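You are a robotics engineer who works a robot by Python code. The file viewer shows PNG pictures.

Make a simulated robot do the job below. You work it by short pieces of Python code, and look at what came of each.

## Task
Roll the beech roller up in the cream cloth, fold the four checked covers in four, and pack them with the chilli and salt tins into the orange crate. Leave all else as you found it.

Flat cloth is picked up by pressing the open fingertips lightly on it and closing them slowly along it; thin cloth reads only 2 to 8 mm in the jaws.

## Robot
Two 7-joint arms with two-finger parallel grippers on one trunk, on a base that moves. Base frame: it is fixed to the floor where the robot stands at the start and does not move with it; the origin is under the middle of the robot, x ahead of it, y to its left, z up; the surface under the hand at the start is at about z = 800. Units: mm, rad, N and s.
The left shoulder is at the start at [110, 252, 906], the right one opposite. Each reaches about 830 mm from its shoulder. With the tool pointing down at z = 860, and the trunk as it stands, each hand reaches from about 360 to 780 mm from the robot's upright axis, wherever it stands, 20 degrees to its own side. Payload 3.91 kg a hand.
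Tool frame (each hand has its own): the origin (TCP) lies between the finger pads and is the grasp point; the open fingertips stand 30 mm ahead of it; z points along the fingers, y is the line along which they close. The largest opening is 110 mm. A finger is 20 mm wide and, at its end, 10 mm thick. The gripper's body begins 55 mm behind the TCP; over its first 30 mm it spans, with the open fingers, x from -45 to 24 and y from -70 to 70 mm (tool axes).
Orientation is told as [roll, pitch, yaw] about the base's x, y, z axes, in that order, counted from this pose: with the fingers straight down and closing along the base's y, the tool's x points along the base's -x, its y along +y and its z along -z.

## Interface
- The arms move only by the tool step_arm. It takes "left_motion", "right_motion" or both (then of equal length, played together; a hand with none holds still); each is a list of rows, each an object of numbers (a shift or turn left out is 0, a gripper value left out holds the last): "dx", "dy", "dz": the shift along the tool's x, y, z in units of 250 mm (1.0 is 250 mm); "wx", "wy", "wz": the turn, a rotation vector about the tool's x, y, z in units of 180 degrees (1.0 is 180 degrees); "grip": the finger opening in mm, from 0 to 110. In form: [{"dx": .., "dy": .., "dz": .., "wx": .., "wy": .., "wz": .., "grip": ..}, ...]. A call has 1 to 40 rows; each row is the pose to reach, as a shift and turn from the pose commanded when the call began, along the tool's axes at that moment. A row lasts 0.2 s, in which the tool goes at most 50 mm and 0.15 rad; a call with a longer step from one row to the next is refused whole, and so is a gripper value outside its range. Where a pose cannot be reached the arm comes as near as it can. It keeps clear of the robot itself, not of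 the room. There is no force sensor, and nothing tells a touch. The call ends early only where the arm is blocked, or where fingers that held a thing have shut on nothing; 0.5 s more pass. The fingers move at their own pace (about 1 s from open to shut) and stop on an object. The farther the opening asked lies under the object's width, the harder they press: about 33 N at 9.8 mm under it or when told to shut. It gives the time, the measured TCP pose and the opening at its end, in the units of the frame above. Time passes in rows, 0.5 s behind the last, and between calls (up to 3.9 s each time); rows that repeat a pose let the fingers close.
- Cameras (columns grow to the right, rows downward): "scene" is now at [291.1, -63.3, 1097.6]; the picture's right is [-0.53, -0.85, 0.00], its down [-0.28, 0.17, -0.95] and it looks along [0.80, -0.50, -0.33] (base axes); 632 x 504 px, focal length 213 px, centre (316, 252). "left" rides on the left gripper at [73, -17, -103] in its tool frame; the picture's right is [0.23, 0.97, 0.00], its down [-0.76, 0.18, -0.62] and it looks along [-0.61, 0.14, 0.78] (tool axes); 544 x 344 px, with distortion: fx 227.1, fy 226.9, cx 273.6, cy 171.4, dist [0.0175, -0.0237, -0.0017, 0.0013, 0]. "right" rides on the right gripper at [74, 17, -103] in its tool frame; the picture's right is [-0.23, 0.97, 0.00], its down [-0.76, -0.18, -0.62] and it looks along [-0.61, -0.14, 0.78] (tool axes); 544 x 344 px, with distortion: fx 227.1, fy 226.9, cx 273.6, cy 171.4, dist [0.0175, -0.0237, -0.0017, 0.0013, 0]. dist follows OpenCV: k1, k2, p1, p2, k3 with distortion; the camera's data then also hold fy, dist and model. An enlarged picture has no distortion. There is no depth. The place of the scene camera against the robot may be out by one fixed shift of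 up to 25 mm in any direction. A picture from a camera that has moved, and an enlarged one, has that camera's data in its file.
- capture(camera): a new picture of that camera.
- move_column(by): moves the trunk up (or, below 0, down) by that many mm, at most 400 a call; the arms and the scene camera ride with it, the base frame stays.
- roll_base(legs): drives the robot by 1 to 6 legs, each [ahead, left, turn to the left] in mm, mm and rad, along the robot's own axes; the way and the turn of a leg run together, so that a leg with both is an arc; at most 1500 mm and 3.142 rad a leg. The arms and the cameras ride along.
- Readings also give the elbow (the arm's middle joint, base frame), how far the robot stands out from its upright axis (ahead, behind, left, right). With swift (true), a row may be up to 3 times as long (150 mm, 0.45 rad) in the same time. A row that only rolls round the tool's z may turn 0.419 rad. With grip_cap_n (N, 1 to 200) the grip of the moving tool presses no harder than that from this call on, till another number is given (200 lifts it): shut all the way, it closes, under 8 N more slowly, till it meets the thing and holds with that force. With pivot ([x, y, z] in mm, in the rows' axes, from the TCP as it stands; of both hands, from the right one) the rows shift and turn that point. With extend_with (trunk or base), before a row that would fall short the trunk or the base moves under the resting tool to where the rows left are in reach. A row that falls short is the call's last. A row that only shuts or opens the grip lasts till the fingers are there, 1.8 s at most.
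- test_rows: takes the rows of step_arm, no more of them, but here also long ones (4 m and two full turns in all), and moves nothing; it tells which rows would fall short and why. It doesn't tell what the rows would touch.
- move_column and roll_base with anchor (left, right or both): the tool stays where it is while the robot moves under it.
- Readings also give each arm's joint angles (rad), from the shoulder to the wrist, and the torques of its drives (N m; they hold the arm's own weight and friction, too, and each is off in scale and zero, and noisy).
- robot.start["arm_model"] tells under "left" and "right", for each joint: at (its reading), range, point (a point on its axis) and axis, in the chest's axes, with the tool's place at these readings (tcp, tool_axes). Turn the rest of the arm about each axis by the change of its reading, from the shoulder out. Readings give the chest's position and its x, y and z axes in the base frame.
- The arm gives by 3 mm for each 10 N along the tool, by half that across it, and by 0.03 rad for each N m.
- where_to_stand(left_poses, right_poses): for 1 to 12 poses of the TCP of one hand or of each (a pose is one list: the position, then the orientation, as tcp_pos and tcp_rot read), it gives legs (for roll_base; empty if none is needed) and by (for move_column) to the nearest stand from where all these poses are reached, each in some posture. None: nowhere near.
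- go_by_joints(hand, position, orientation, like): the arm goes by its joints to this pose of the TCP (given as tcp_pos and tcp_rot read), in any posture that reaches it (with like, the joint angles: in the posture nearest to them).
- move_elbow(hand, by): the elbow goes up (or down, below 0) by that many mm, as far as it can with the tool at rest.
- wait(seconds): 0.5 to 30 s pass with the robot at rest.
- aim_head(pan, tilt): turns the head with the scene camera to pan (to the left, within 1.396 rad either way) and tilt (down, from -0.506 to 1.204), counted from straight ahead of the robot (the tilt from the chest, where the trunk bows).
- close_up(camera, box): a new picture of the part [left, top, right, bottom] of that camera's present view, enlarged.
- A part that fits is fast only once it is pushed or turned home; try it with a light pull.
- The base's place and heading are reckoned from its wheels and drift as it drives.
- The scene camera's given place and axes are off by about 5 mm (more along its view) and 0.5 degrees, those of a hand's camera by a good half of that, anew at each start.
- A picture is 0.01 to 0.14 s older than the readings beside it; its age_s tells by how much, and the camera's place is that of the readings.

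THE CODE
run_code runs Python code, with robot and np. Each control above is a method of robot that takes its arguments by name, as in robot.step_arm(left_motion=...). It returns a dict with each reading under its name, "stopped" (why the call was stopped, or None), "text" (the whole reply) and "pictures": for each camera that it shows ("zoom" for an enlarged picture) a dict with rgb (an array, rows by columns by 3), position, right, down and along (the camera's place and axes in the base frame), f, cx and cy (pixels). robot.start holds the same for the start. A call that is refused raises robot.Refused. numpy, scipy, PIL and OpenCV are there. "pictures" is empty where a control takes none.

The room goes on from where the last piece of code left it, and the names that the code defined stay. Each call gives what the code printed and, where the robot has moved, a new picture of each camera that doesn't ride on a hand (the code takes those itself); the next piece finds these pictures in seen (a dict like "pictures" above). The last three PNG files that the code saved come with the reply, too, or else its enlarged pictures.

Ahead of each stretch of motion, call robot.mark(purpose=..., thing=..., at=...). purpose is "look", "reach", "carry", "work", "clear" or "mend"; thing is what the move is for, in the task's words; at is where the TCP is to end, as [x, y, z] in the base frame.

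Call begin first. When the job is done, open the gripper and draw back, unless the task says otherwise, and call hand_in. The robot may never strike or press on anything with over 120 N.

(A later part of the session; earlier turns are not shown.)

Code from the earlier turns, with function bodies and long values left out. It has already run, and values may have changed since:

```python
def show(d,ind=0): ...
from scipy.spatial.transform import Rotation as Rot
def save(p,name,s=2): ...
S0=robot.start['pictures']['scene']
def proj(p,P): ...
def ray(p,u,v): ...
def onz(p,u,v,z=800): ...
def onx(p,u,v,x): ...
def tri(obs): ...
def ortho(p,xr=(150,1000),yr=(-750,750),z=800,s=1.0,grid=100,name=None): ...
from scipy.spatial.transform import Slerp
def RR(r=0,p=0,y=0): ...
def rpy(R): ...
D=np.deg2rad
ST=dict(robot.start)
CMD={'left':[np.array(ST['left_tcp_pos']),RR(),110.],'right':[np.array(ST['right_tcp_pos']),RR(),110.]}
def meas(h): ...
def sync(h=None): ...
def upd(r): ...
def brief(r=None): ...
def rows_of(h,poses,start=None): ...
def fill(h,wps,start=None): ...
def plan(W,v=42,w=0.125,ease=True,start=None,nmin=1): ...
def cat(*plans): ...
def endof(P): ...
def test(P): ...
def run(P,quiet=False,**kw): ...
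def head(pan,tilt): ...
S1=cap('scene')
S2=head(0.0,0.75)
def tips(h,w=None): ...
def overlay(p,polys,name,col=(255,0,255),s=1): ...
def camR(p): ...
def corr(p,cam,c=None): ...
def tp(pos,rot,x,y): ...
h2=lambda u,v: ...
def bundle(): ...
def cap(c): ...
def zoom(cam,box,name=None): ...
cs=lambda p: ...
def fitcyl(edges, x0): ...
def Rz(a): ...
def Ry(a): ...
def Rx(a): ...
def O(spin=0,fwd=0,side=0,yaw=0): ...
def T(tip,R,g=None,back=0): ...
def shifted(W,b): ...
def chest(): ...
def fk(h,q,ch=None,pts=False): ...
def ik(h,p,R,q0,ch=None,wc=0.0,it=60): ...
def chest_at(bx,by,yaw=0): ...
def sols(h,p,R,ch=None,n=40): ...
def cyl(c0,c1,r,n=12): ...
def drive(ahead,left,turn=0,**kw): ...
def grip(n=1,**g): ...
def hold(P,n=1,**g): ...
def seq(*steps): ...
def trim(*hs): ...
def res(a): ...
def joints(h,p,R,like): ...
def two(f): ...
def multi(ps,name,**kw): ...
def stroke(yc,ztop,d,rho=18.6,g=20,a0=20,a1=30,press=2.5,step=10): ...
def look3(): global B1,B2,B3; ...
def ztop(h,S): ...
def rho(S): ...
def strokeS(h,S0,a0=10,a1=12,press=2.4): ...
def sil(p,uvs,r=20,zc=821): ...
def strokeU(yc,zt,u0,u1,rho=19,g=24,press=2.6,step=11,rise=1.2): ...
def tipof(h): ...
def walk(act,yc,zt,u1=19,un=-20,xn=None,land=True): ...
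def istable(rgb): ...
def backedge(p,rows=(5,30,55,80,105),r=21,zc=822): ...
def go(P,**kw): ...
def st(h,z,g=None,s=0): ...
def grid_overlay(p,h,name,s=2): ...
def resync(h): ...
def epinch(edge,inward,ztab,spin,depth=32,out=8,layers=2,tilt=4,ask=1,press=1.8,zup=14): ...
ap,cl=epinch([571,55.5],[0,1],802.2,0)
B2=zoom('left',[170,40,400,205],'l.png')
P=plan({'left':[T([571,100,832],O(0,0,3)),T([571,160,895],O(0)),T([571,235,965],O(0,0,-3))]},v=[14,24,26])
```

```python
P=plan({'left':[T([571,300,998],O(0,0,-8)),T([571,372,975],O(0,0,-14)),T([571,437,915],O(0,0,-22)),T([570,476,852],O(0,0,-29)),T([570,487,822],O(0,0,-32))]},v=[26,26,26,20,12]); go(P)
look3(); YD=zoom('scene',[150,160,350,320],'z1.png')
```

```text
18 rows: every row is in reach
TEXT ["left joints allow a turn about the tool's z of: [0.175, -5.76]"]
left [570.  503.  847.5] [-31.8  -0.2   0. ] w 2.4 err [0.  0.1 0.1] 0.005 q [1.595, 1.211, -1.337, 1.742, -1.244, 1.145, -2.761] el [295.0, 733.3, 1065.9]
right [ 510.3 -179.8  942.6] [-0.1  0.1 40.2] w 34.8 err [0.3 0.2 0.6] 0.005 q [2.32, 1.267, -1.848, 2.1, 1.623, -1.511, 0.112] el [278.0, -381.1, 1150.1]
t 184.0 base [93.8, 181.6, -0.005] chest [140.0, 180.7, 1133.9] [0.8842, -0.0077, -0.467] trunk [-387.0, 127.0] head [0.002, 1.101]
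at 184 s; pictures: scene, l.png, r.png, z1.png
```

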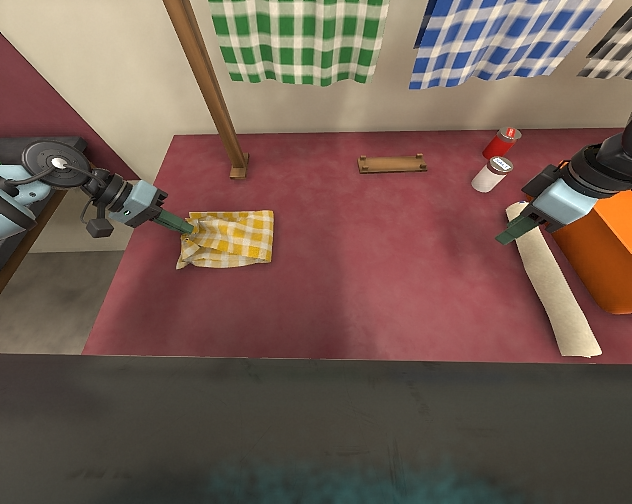

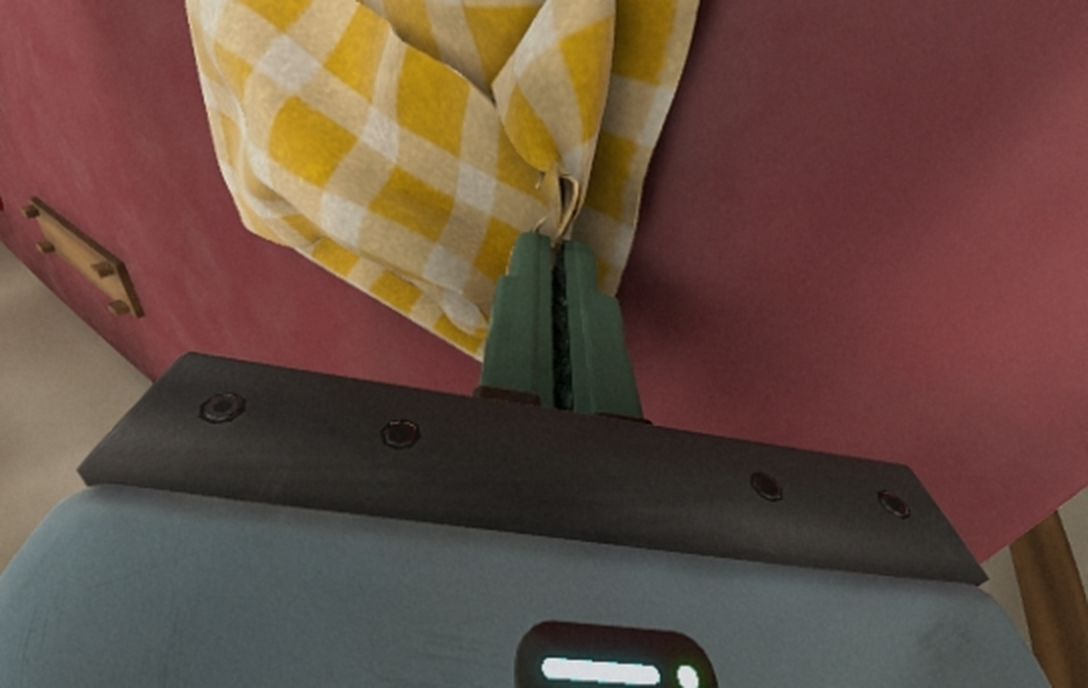

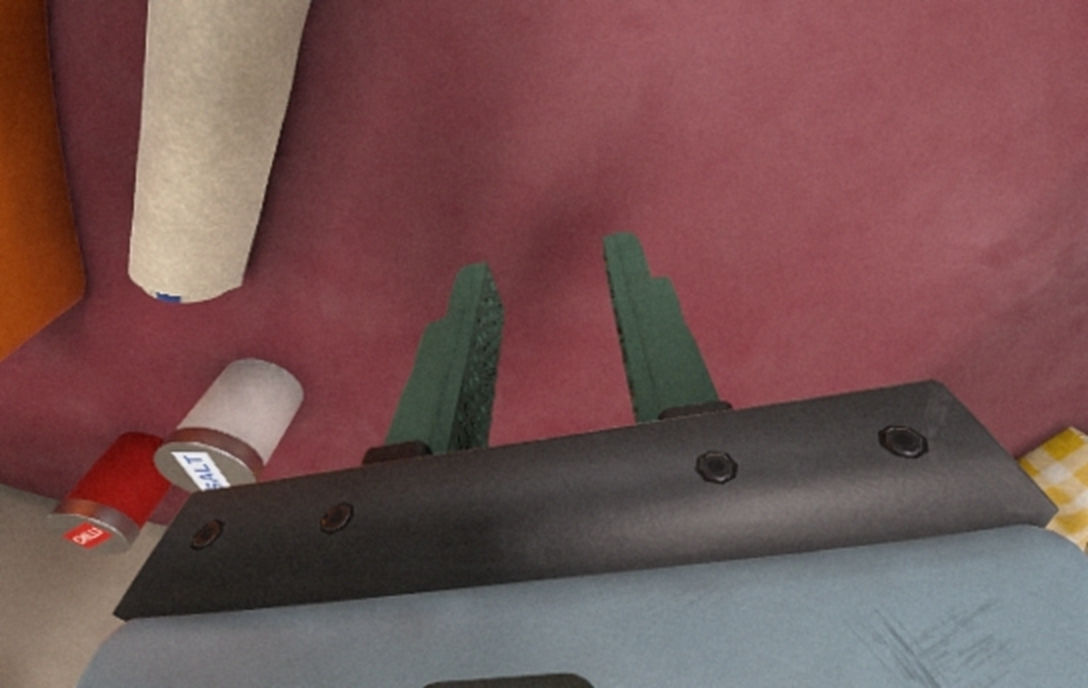

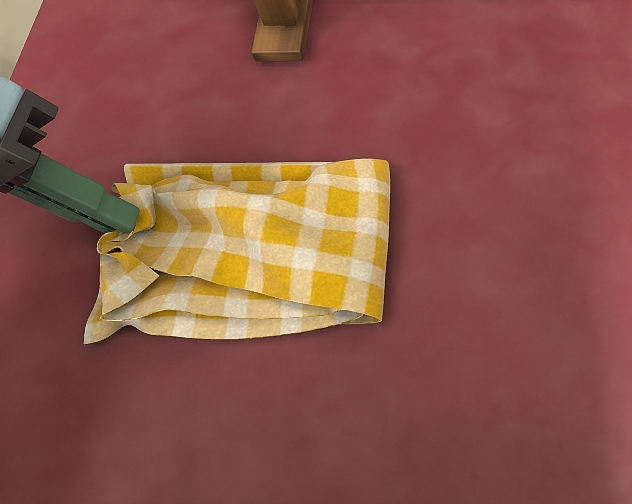

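```python
robot.mark(purpose='clear',thing='yellow checked cover',at=[560,560,930])
trim('left'); t=tipof('left')
P=seq(({'left':[T(t+[0,6,0],O(0,0,-34))]},dict(v=7)),('g',{'left':20},1),({'left':[T(t+[0,26,16],O(0,0,-32),24),T(t+[-10,55,70],O(0,0,-15),30)]},dict(v=[12,28])))
go(P); look3(); YD=zoom('scene',[160,180,300,292],'z1.png'); ortho(YD,xr=(460,690),yr=(240,560),z=812,s=3,grid=50,name='o1.png');
```

```text
8 rows: every row is in reach
TEXT ["left joints allow a turn about the tool's z of: [0.349, -5.585]"]
left [559.6 549.9 920.3] [-15.1  -0.2   0.2] w 29.6 err [-0.4  0.  -0.7] 0.005 q [1.826, 1.278, -1.349, 1.854, -1.415, 1.44, -2.574] el [284.9, 741.7, 1101.1]
right [ 510.3 -179.6  942.8] [-0.1  0.2 40.2] w 34.8 err [0.3 0.4 0.8] 0.005 q [2.323, 1.267, -1.845, 2.101, 1.627, -1.515, 0.112] el [277.9, -380.9, 1149.0]
t 186.4 base [93.8, 181.6, -0.005] chest [140.4, 180.6, 1132.6] [0.8833, -0.0078, -0.4688] trunk [-387.0, 127.0] head [0.002, 1.101]
at 186 s; pictures: scene, r.png, z1.png, o1.png
```

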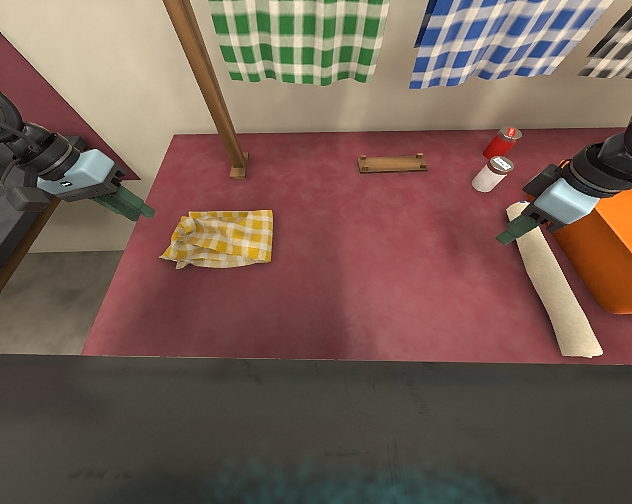

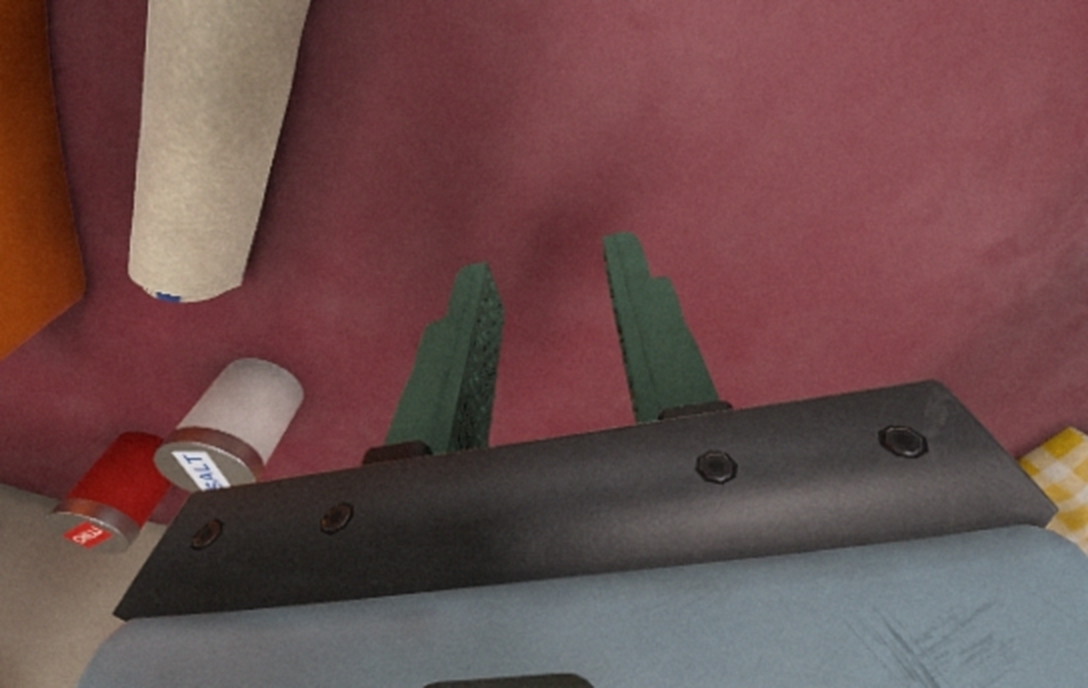

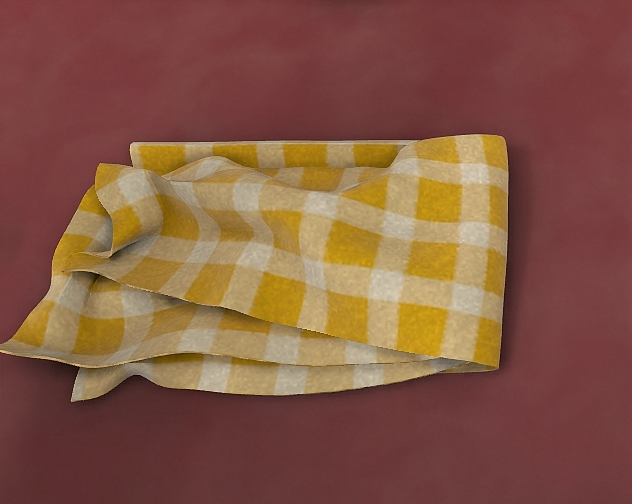

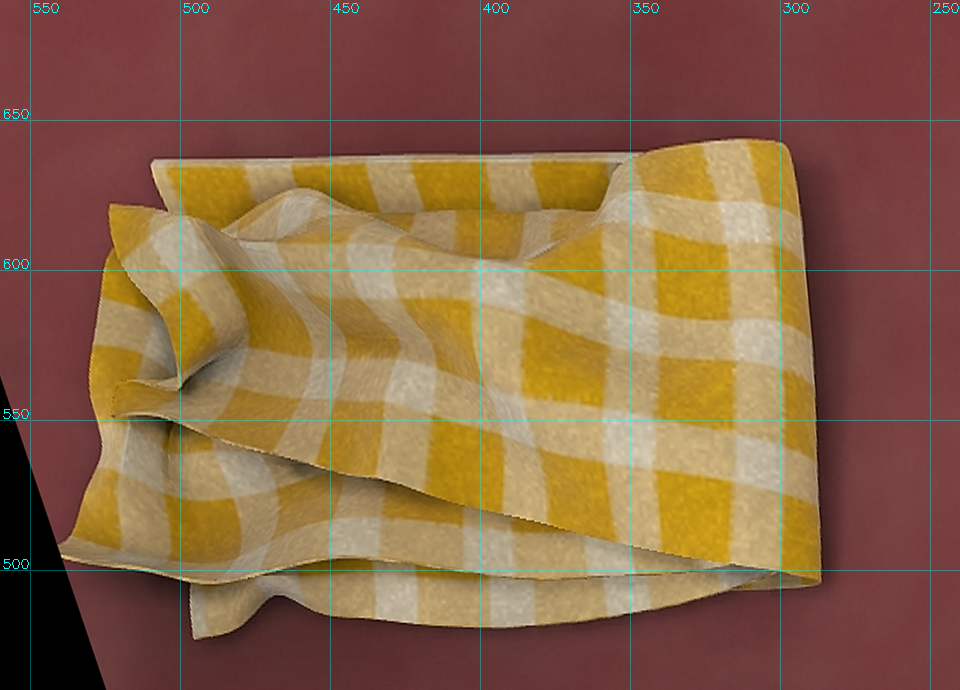

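```python
save(B2,'l.png'); YL=zoom('left',[40,0,330,183]); save(YL,'z2.png'); YA=zoom('scene',[150,200,240,272],'z1.png')
```

```text
at 186 s; pictures: l.png, z2.png, z1.png
```

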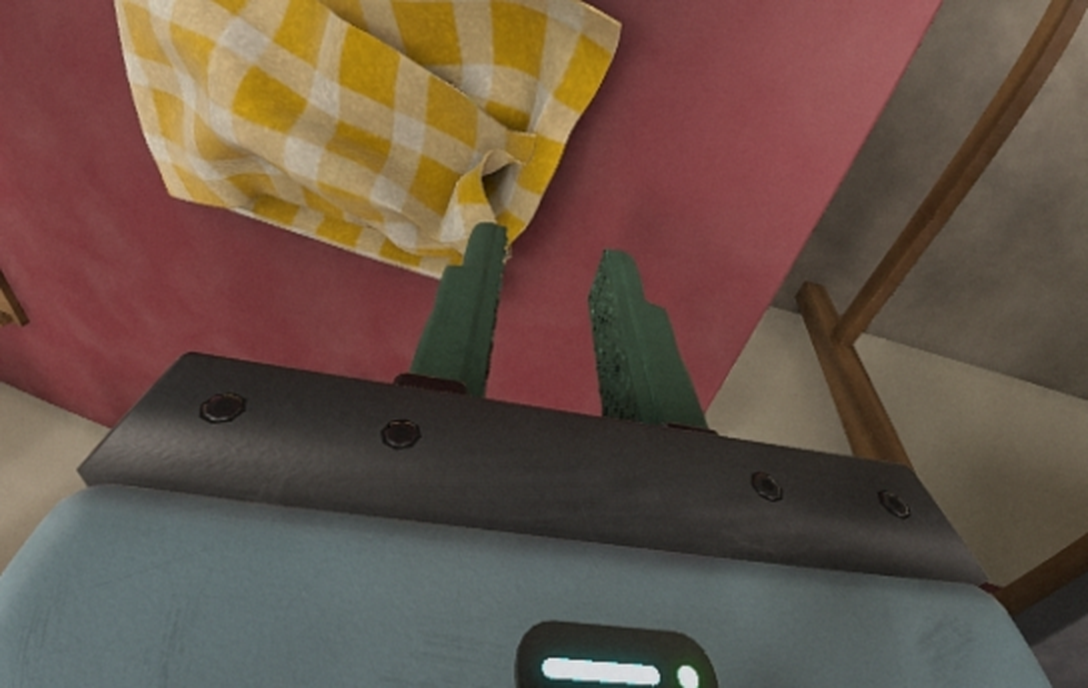

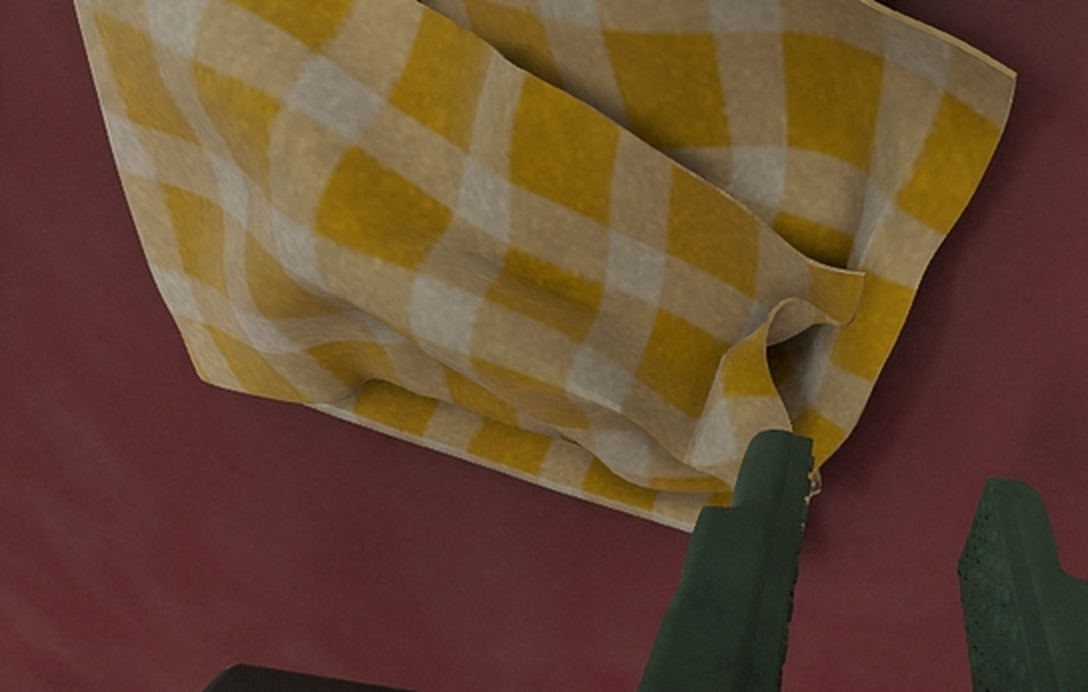

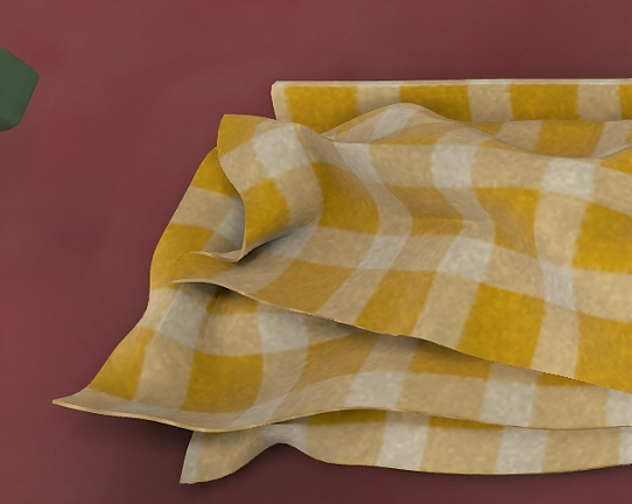

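```python
C=tri([(YA,172,283),(YL,431.5,136.5)]); print('C',C)
print('pleat',tri([(YA,243,258),(YL,395,149)]),'B',tri([(YA,52,402),(YL,508,37)]))
print('top edge 35 in',tri([(YA,268,304),(YL,378,109)]),tri([(YA,342,322),(YL,336,82)]))
print('third layer white',tri([(YA,262,325),(YL,378,77)]))
```

```text
C (array([542.8, 511.7, 823.5]), [1.3, 1.3])
pleat (array([554.8, 493.9, 819.4]), [1.5, 1.5]) B (array([497.9, 534.4, 826.2]), [1.2, 1.2])
top edge 35 in (array([539.3, 482.2, 817.1]), [0.7, 0.7]) (array([534.4, 458.2, 813.4]), [0.8, 0.8])
third layer white (array([527.7, 480.5, 819.7]), [2.8, 2.8])
at 186 s; pictures: none, as the robot has not moved
```

```python
robot.mark(purpose='work',thing='yellow checked cover, pat flat and slide aside',at=[562,535,836])
trim('left')
P=seq(({'left':[T([562,480,865],O(70),80),T([562,458,835],O(90),84)]},dict(v=35)),({'left':[T([562,458,805.8],O(90),84)]},dict(v=10)))
go(P)
P=seq(({'left':[T([562,533,805.8],O(90),84)]},dict(v=14)),({'left':[T([562,533,840],O(90),84),T([560,500,930],O(90,8),60)]},dict(v=[14,35])))
go(P); look3(); YD=zoom('scene',[125,180,265,292],'z1.png'); ortho(YD,xr=(460,690),yr=(310,630),z=812,s=3,grid=50,name='o1.png');
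```

```text
18 rows: every row is in reach
TEXT ["left joints allow a turn about the tool's z of: [2.269, -3.665]"]
left [563.3 457.7 838.5] [-0.5 -0.1 89.8] w 83.4 err [ 1.3 -0.3  2.7] 0.010 q [1.752, 0.981, -1.482, 1.93, -1.794, 1.473, -0.613] el [363.1, 691.0, 1063.8]
right [ 510.  -179.8  942.6] [-0.1  0.1 40.2] w 34.8 err [0.  0.2 0.6] 0.005 q [2.32, 1.267, -1.847, 2.1, 1.625, -1.513, 0.112] el [277.9, -380.9, 1149.0]
t 190.3 base [93.8, 181.6, -0.005] chest [139.7, 180.6, 1133.3] [0.8841, -0.0076, -0.4672] trunk [-387.0, 127.0] head [0.002, 1.101]
14 rows: every row is in reach
TEXT ["left joints allow a turn about the tool's z of: [2.269, -3.665]"]
left [556.  499.7 960.2] [-8.1  0.  90. ] w 59.6 err [ 0.2 -0.3  0.5] 0.002 q [1.946, 1.162, -1.353, 2.082, -1.667, 1.606, -0.654] el [322.0, 724.8, 1111.2]
right [ 510.5 -179.6  942.7] [-0.1  0.2 40.2] w 34.8 err [0.5 0.4 0.7] 0.005 q [2.325, 1.267, -1.843, 2.101, 1.628, -1.518, 0.112] el [277.9, -382.0, 1148.1]
t 193.7 base [93.8, 181.6, -0.005] chest [140.6, 180.6, 1131.9] [0.8827, -0.0078, -0.4699] trunk [-387.0, 127.0] head [0.002, 1.101]
at 194 s; pictures: scene, r.png, z1.png, o1.png
```

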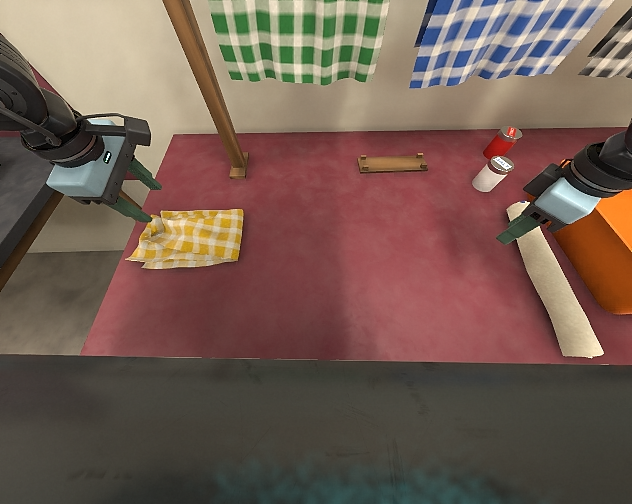

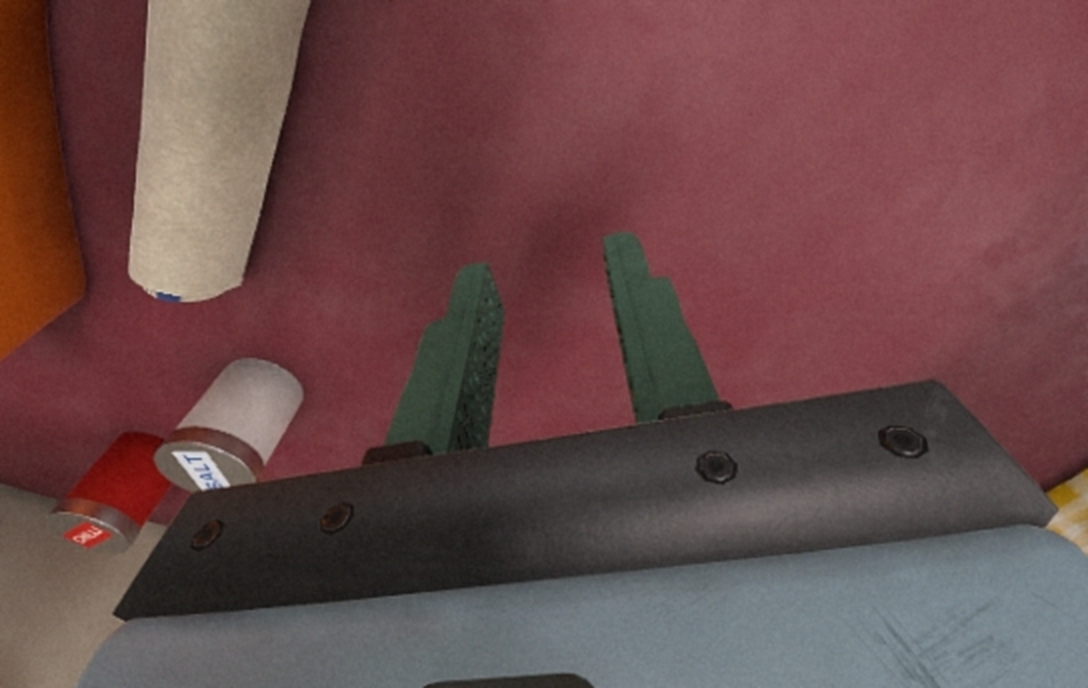

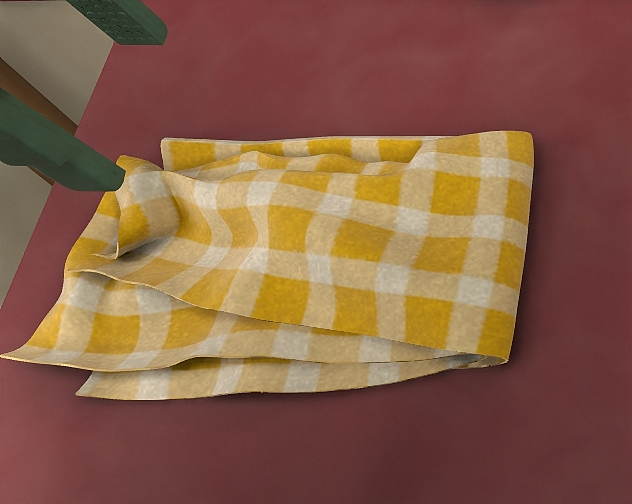

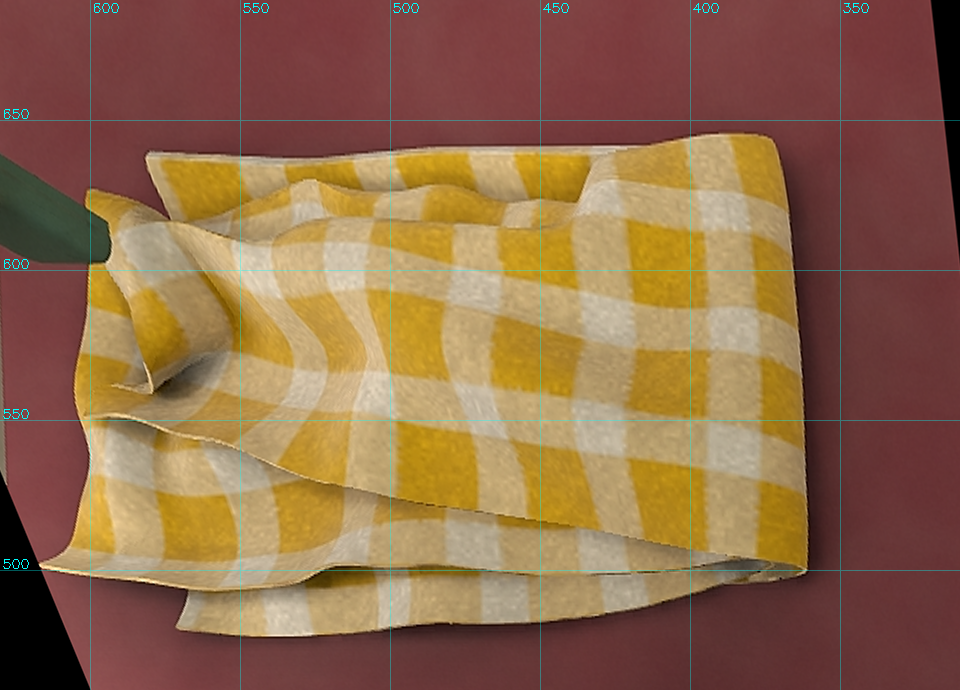

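```python
robot.mark(purpose='reach',thing='green checked cover',at=[810,340,1272])
r=robot.move_column(by=110); upd(r); resync('left'); resync('right'); brief(r)
B1=head(0.0,0.78); print(B1['position']); save(B1,'s.png')
GA=zoom('scene',[190,60,440,260],'z1.png')
```

```text
left [ 556.4  500.4 1067.2] [-8.1  0.1 89.9] w 59.6 err [0. 0. 0.] 0.001 q [1.393, 1.012, -1.056, 1.894, -1.803, 1.714, -0.77] el [303.9, 700.1, 1186.0]
right [ 510.5 -180.1 1049.7] [ 0.1  0.2 40. ] w 34.8 err [0. 0. 0.] 0.001 q [1.414, 1.131, -1.145, 1.915, 1.466, -1.719, 0.037] el [265.1, -362.2, 1198.0]
t 195.6 base [93.8, 181.6, -0.005] chest [90.1, 181.0, 1248.7] [0.9805, -0.0086, -0.1966] trunk [-497.0, 17.0] head [0.002, 1.101]
[ 235.4  185.6 1409.7]
at 197 s; pictures: scene, s.png, z1.png
```

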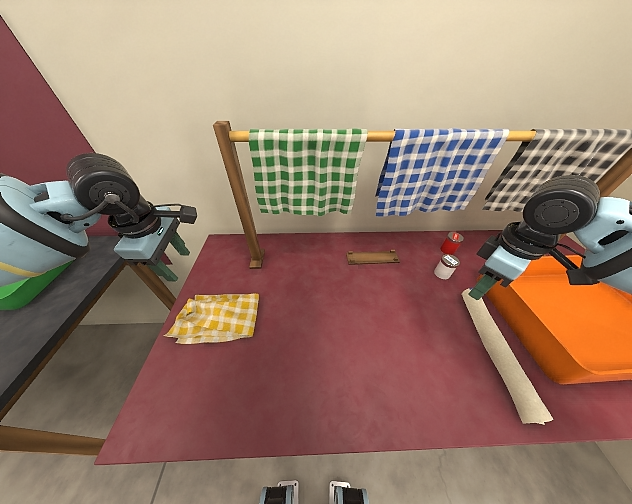

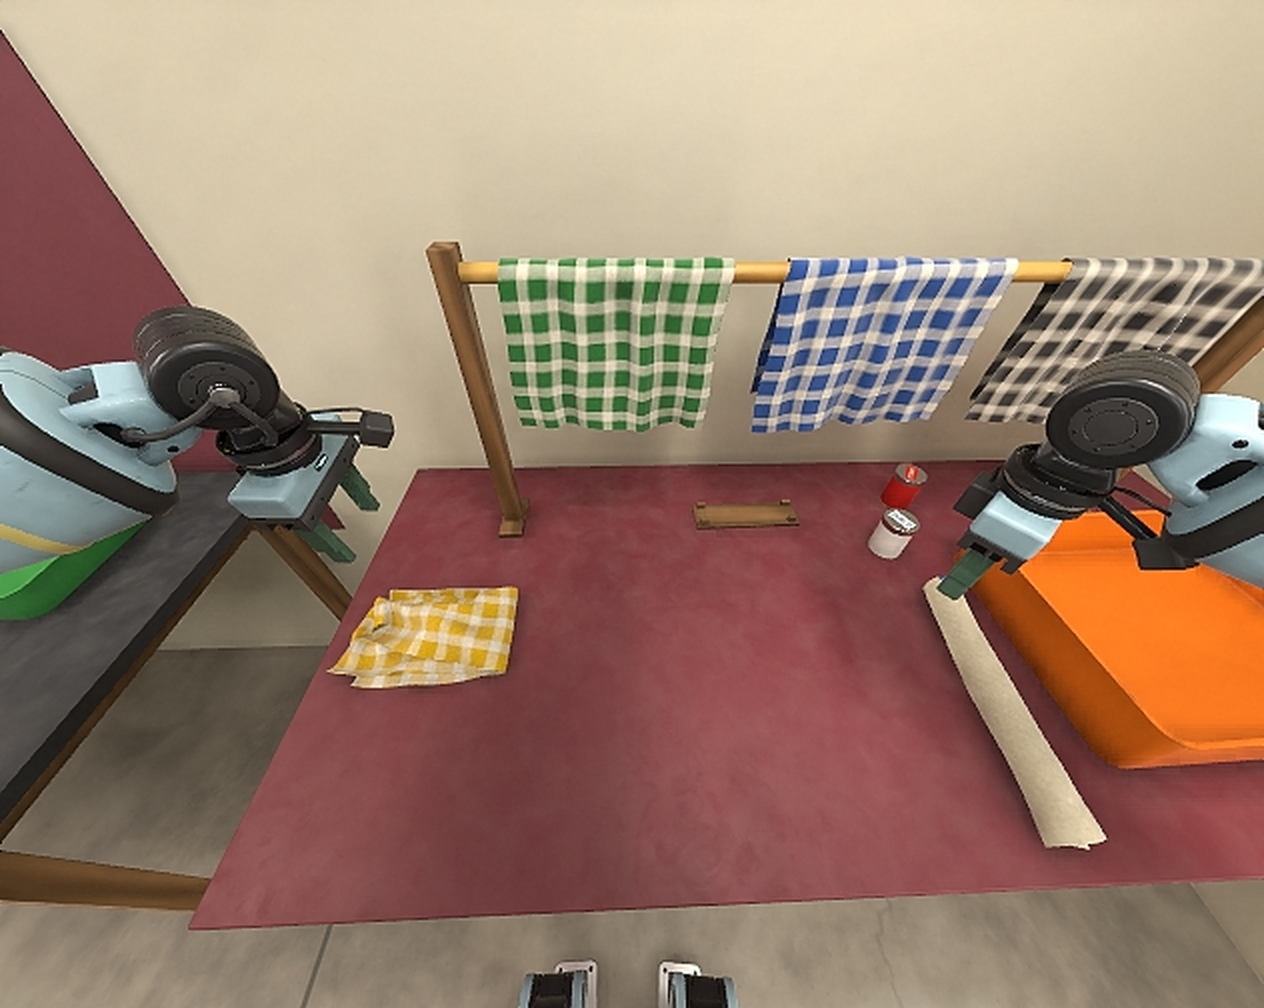

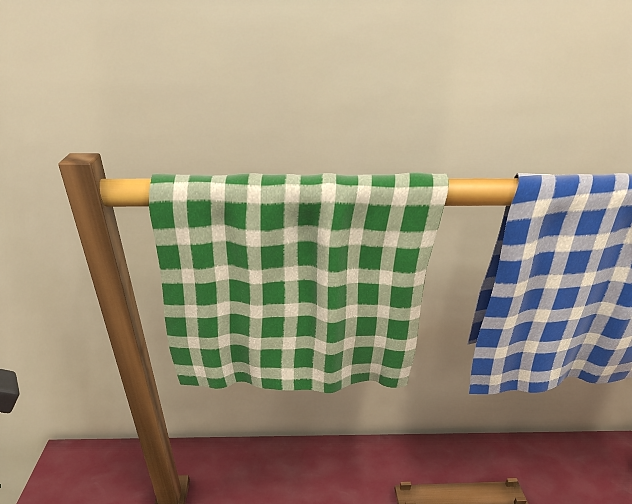

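```python
import inspect
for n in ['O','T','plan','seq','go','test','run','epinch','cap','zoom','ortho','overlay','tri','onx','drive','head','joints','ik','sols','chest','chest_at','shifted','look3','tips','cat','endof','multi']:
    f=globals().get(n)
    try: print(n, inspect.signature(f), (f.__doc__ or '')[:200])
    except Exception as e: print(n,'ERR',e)
print(ST.keys())
B1=cap('scene'); save(B1,'s.png') if False else None
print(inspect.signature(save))
print(CMD)
```

```text
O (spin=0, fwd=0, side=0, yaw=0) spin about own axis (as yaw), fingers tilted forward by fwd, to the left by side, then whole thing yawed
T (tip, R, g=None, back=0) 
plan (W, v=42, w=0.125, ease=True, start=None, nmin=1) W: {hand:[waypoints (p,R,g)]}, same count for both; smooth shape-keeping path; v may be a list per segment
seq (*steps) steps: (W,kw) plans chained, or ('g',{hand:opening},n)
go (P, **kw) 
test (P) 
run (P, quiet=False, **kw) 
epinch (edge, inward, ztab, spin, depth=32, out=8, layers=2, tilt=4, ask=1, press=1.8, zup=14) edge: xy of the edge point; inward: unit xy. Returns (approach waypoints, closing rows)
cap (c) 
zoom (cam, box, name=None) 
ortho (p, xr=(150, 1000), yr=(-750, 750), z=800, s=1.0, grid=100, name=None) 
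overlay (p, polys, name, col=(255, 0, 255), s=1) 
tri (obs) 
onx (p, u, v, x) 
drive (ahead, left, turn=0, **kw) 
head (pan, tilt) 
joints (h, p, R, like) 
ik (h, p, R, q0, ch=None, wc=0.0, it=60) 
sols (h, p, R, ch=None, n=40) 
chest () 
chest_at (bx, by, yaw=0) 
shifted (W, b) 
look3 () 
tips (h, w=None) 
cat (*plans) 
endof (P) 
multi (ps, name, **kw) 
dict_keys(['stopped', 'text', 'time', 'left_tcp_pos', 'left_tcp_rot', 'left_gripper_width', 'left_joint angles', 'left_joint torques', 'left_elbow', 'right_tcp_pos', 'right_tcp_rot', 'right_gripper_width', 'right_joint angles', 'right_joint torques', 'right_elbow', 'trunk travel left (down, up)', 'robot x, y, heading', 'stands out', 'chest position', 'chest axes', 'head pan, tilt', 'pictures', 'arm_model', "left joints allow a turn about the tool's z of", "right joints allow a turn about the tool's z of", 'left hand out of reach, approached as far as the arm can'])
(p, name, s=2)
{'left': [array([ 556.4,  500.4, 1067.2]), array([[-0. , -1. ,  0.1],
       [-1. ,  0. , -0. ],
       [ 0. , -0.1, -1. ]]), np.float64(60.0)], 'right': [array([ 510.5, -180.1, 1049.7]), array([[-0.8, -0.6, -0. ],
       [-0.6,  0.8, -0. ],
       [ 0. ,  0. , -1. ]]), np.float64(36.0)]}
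at 197 s; pictures: none, as the robot has not moved
```

```python
save(B1,'s.png',2)
print(B1['position'],B1['along'])
print(proj(B1,np.array([820,70,1246.])),proj(B1,np.array([815,355,1246.])),proj(B1,np.array([815,355,1020.])))
GA=zoom('scene',[150,40,420,260],'z.png')
print(ST['text'][-1500:])
```

```text
[ 235.4  185.6 1409.7] [ 0.7 -0.  -0.7]
[361.5 135.6] [247.1 135.2] [262.5 212.2]
time: 0.0
left_tcp_pos: [431.6, 20.2, 1078.1]
left_tcp_rot: [-0.004, -0.005, 0.004]
left_gripper_width: 110.0
left_joint angles: [2.957, 0.182, -1.311, 1.36, -0.941, 2.012, -1.723]
left_joint torques: [17.62, 4.11, 6.65, -2.97, 0.13, -0.01, 0.02]
left_elbow: [365.9, 282.8, 1120.1]
right_tcp_pos: [383.6, -340.5, 1068.9]
right_tcp_rot: [-0.003, -0.003, 0.002]
right_gripper_width: 110.0
right_joint angles: [0.707, 2.313, 0.641, 1.761, 2.464, -1.874, 0.593]
right_joint torques: [6.16, 11.56, 6.25, -4.18, 0.02, -0.04, -0.06]
right_elbow: [136.1, -485.0, 1144.0]
trunk travel left (down, up): [-168.0, 346.0]
robot x, y, heading: [-1.8, -3.2, 0.002]
stands out: [480.0, 320.0, 350.0, 570.0]
chest position: [95.1, 0.0, 919.7]
chest axes: [[0.7564, 0.0, -0.6541], [0.0, 1.0, 0.0], [0.6541, 0.0, 0.7564]]
head pan, tilt: [-0.553, 0.332]
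at 197 s; pictures: s.png, z.png
```

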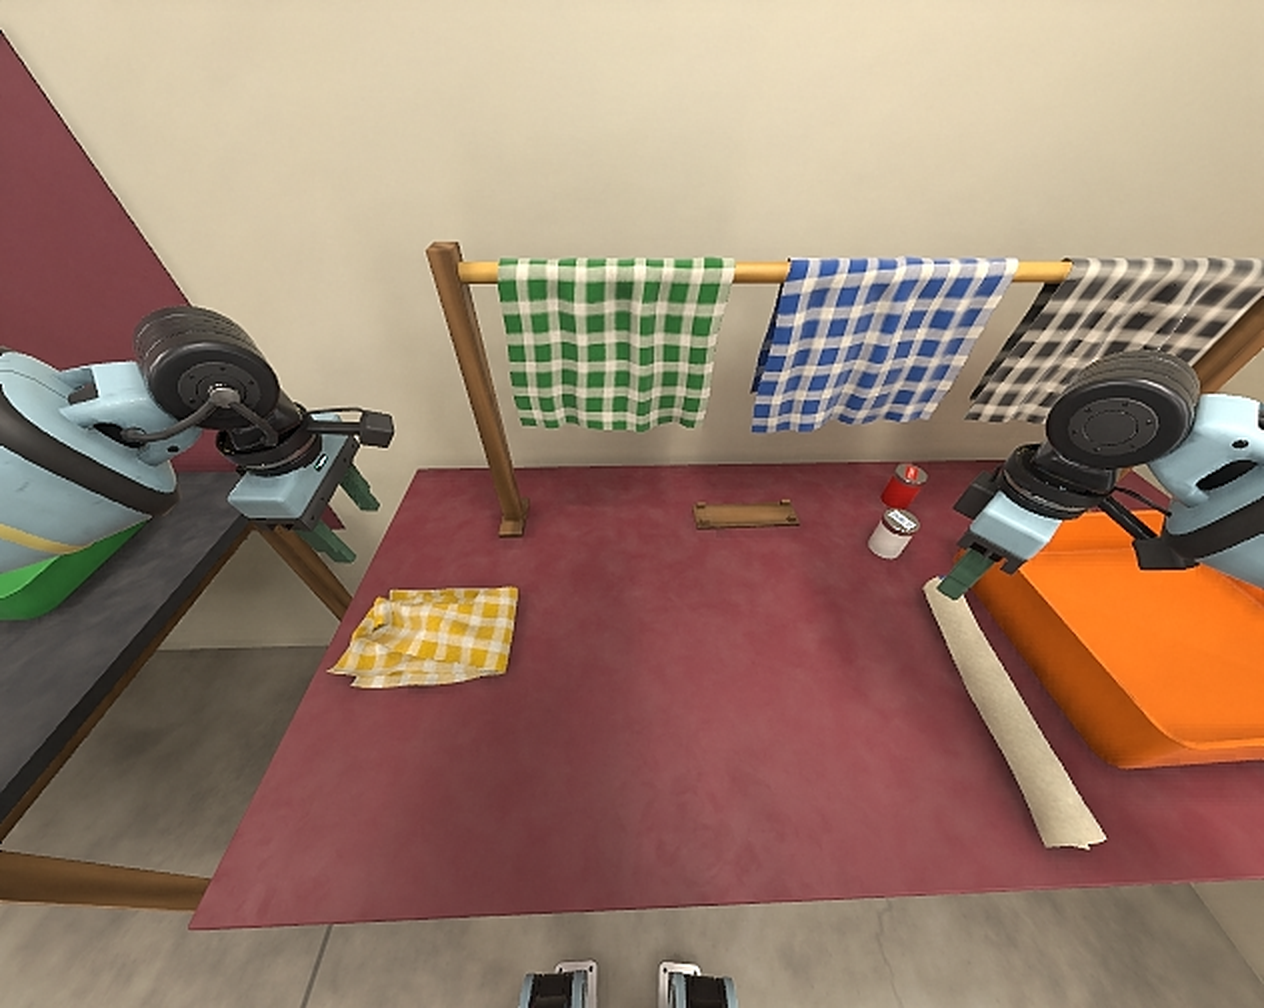

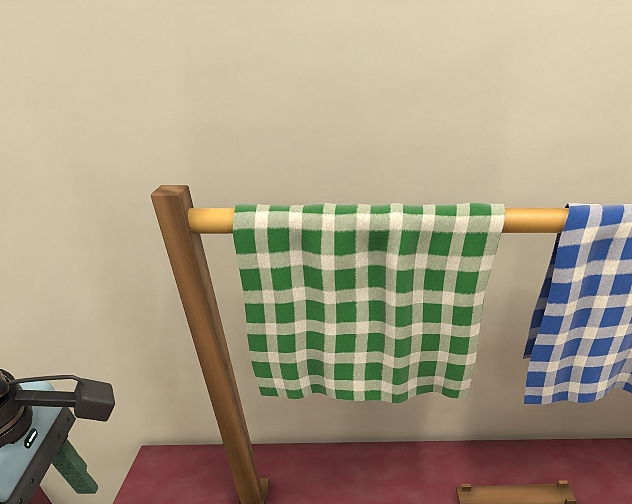

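```python
for nm,(u,v) in dict(Ltop=(234,207),Lmid=(233,220),Rtop=(504,206),Rmid=(504,218),postR=(189,205),postR2=(190,225),Lbot=(260,395),Rbot=(467,392),midbot=(360,399)).items():
    print(nm, onx(GA,u,v,812).round(0), onx(GA,u,v,820).round(0))
GB=zoom('scene',[210,110,290,174],'z1.png')
GC=zoom('scene',[330,110,410,174],'z2.png')
print({k:ST[k] for k in ['robot x, y, heading','chest position','left_joint angles','right_joint angles','stands out']})
```

```text
Ltop [ 812.  347. 1258.] [ 820.  349. 1256.]
Lmid [ 812.  350. 1245.] [ 820.  353. 1243.]
Rtop [ 812.   60. 1261.] [ 820.   58. 1259.]
Rmid [ 812.   58. 1249.] [ 820.   56. 1247.]
postR [ 812.  394. 1259.] [ 820.  397. 1257.]
postR2 [ 812.  398. 1240.] [ 820.  401. 1237.]
Lbot [ 812.  360. 1021.] [ 820.  363. 1016.]
Rbot [ 812.   71. 1028.] [ 820.   69. 1023.]
midbot [ 812.  220. 1016.] [ 820.  221. 1010.]
{'robot x, y, heading': [93.8, 181.6, -0.005], 'chest position': [89.4, 181.1, 1248.7], 'left_joint angles': [1.396, 1.014, -1.054, 1.895, -1.801, 1.716, -0.77], 'right_joint angles': [1.417, 1.133, -1.145, 1.918, 1.466, -1.719, 0.038], 'stands out': [510.0, 280.0, 600.0, 620.0]}
at 197 s; pictures: z1.png, z2.png
```

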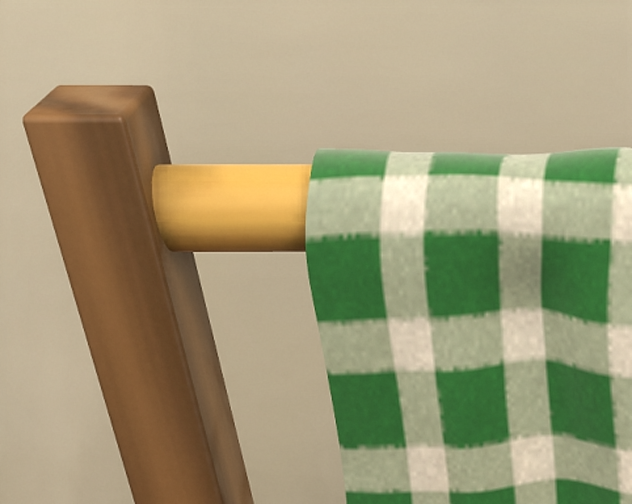

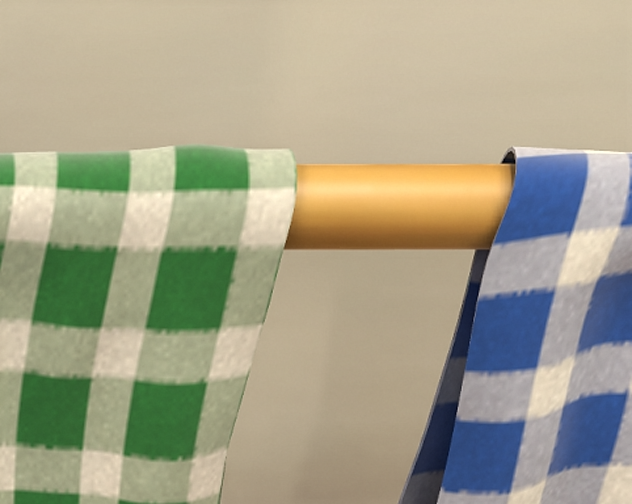

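```python
GD=zoom('scene',[355,115,485,225],'z1.png')
GE=zoom('scene',[470,115,632,235],'z2.png')
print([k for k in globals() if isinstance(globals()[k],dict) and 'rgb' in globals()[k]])
```

```text
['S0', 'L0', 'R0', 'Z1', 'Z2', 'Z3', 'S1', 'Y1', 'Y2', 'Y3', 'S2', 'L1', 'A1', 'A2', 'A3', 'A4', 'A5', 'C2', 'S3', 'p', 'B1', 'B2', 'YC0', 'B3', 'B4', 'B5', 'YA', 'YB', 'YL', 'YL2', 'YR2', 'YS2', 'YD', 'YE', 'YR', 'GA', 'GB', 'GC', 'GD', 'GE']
at 197 s; pictures: z1.png, z2.png
```

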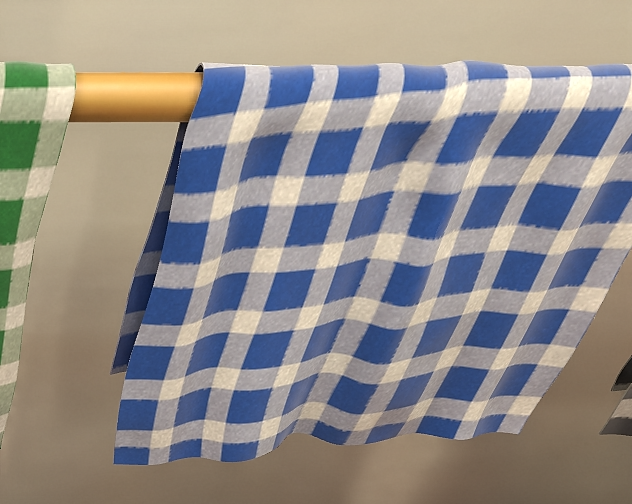

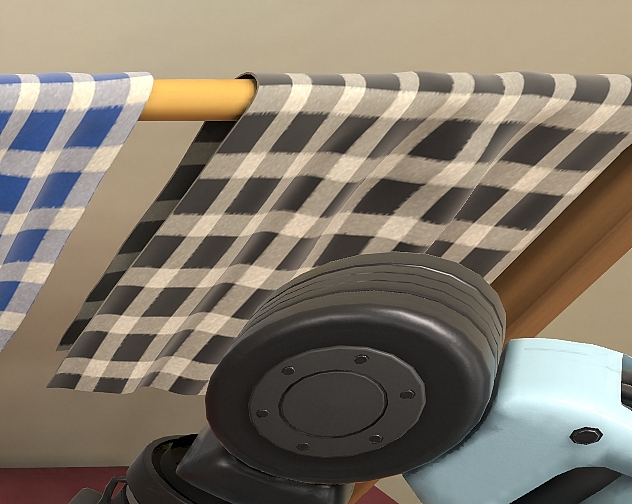

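```python
def ony(p,u,v,y):
    d=ray(p,u,v); d=d[1] if isinstance(d,tuple) else d
    o=np.array(p['position'],float); return o+d*(y-o[1])/d[1]
print('blue top', onx(GD,203,66,820).round(0), onx(GD,196,95,810).round(0))
for nm,(u,v) in dict(rear=(112,374),front=(114,463)).items():
    print('blue',nm,[onx(GD,u,v,x).round(0) for x in (800,812,835,850)])
print('black top', onx(GE,256,76,828).round(0), onx(GE,252,98,819).round(0))
for nm,(u,v) in dict(rear=(57,350),front=(48,388)).items():
    print('black',nm,[onx(GE,u,v,x).round(0) for x in (805,819,843,858)])
for k in ['S0','S1','S2','S3','A1','A2','A3','A4','A5','Z1','Z2','Z3']:
    print(k,np.round(globals()[k]['position']),np.round(globals()[k]['along'],2),globals()[k]['f'])
save(S2,'a.png',2)
```

```text
blue top [ 820.  -11. 1261.] [ 810.   -8. 1249.]
blue rear [array([ 800.,    7., 1087.]), array([ 812.,    3., 1081.]), array([ 835.,   -4., 1067.]), array([ 850.,   -9., 1059.])]
blue front [array([ 800.,   -9., 1018.]), array([ 812.,  -13., 1010.]), array([835., -21., 994.]), array([850., -26., 984.])]
black top [ 828. -365. 1260.] [ 819. -363. 1250.]
black rear [array([ 805., -328., 1075.]), array([ 819., -341., 1067.]), array([ 843., -362., 1053.]), array([ 858., -376., 1044.])]
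black front [array([ 805., -340., 1041.]), array([ 819., -353., 1032.]), array([ 843., -375., 1016.]), array([ 858., -389., 1006.])]
S0 [ 291.  -63. 1098.] [ 0.8 -0.5 -0.3] 212.6
S1 [ 221.  -63. 1331.] [ 0.8 -0.5 -0.3] 212.6
S2 [ 223.    0. 1282.] [ 0.7  0.  -0.7] 212.6
S3 [ 203.    6. 1252.] [ 0.5  0.  -0.9] 212.6
A1 [ 223.    0. 1282.] [ 0.7  0.  -0.7] 1217.4
A2 [ 308. -322. 1171.] [ 0.6 -0.1 -0.8] 528.5
A3 [ 325.  213. 1082.] [ 0.6  0.1 -0.8] 761.5
A4 [ 223.    0. 1282.] [ 0.7  0.  -0.7] 1030.1
A5 [ 223.    0. 1282.] [ 0.7  0.  -0.7] 1017.7
Z1 [ 291.  -63. 1098.] [ 0.8 -0.5 -0.3] 584.1
Z2 [ 291.  -63. 1098.] [ 0.8 -0.5 -0.3] 463.2
Z3 [ 291.  -63. 1098.] [ 0.8 -0.5 -0.3] 1190.4
at 197 s; pictures: a.png
```

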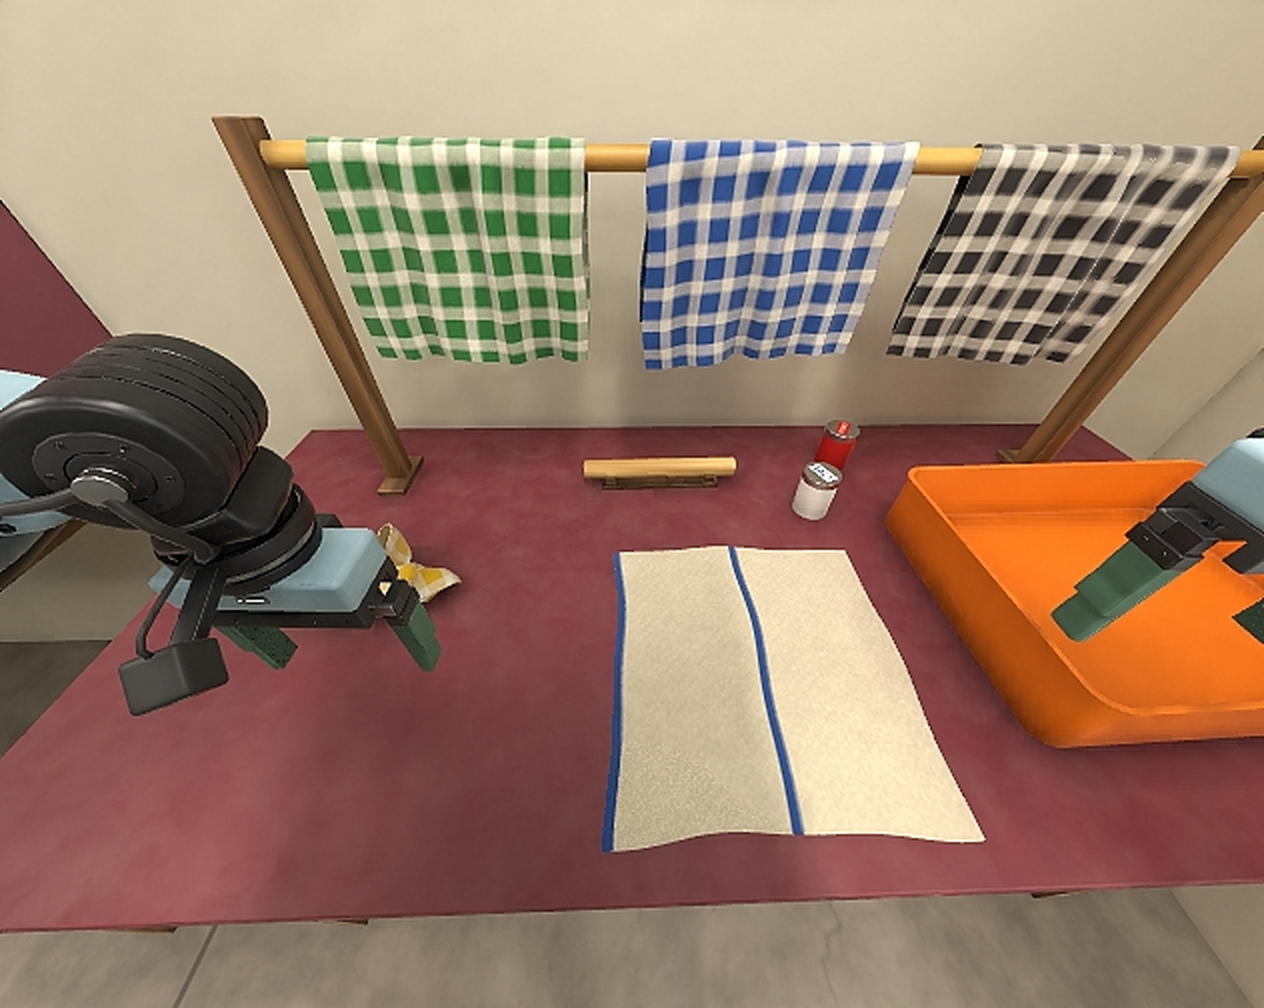

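```python
from PIL import Image
def crop(p,box,name,s=6):
    im=Image.fromarray(np.asarray(p['rgb']).astype(np.uint8)).crop(box); im=im.resize((im.width*s,im.height*s),Image.LANCZOS); im.save(name)
for k in ['S0','S1','S2','S3']:
    print(k,proj(globals()[k],np.array([835,60,1246.])),proj(globals()[k],np.array([835,60,1020.])))
crop(S2,(250,60,350,200),'a.png',6)
save(S1,'b.png',2)
save(S0,'c.png',2)
```

```text
S0 [62.5 77.1] [108.9 222.4]
S1 [118.3 220.3] [145.5 309.8]
S2 [289.4  75.9] [295.9 175.3]
S3 [ 281.6 -151.5] [295.   56.5]
at 197 s; pictures: a.png, b.png, c.png
```

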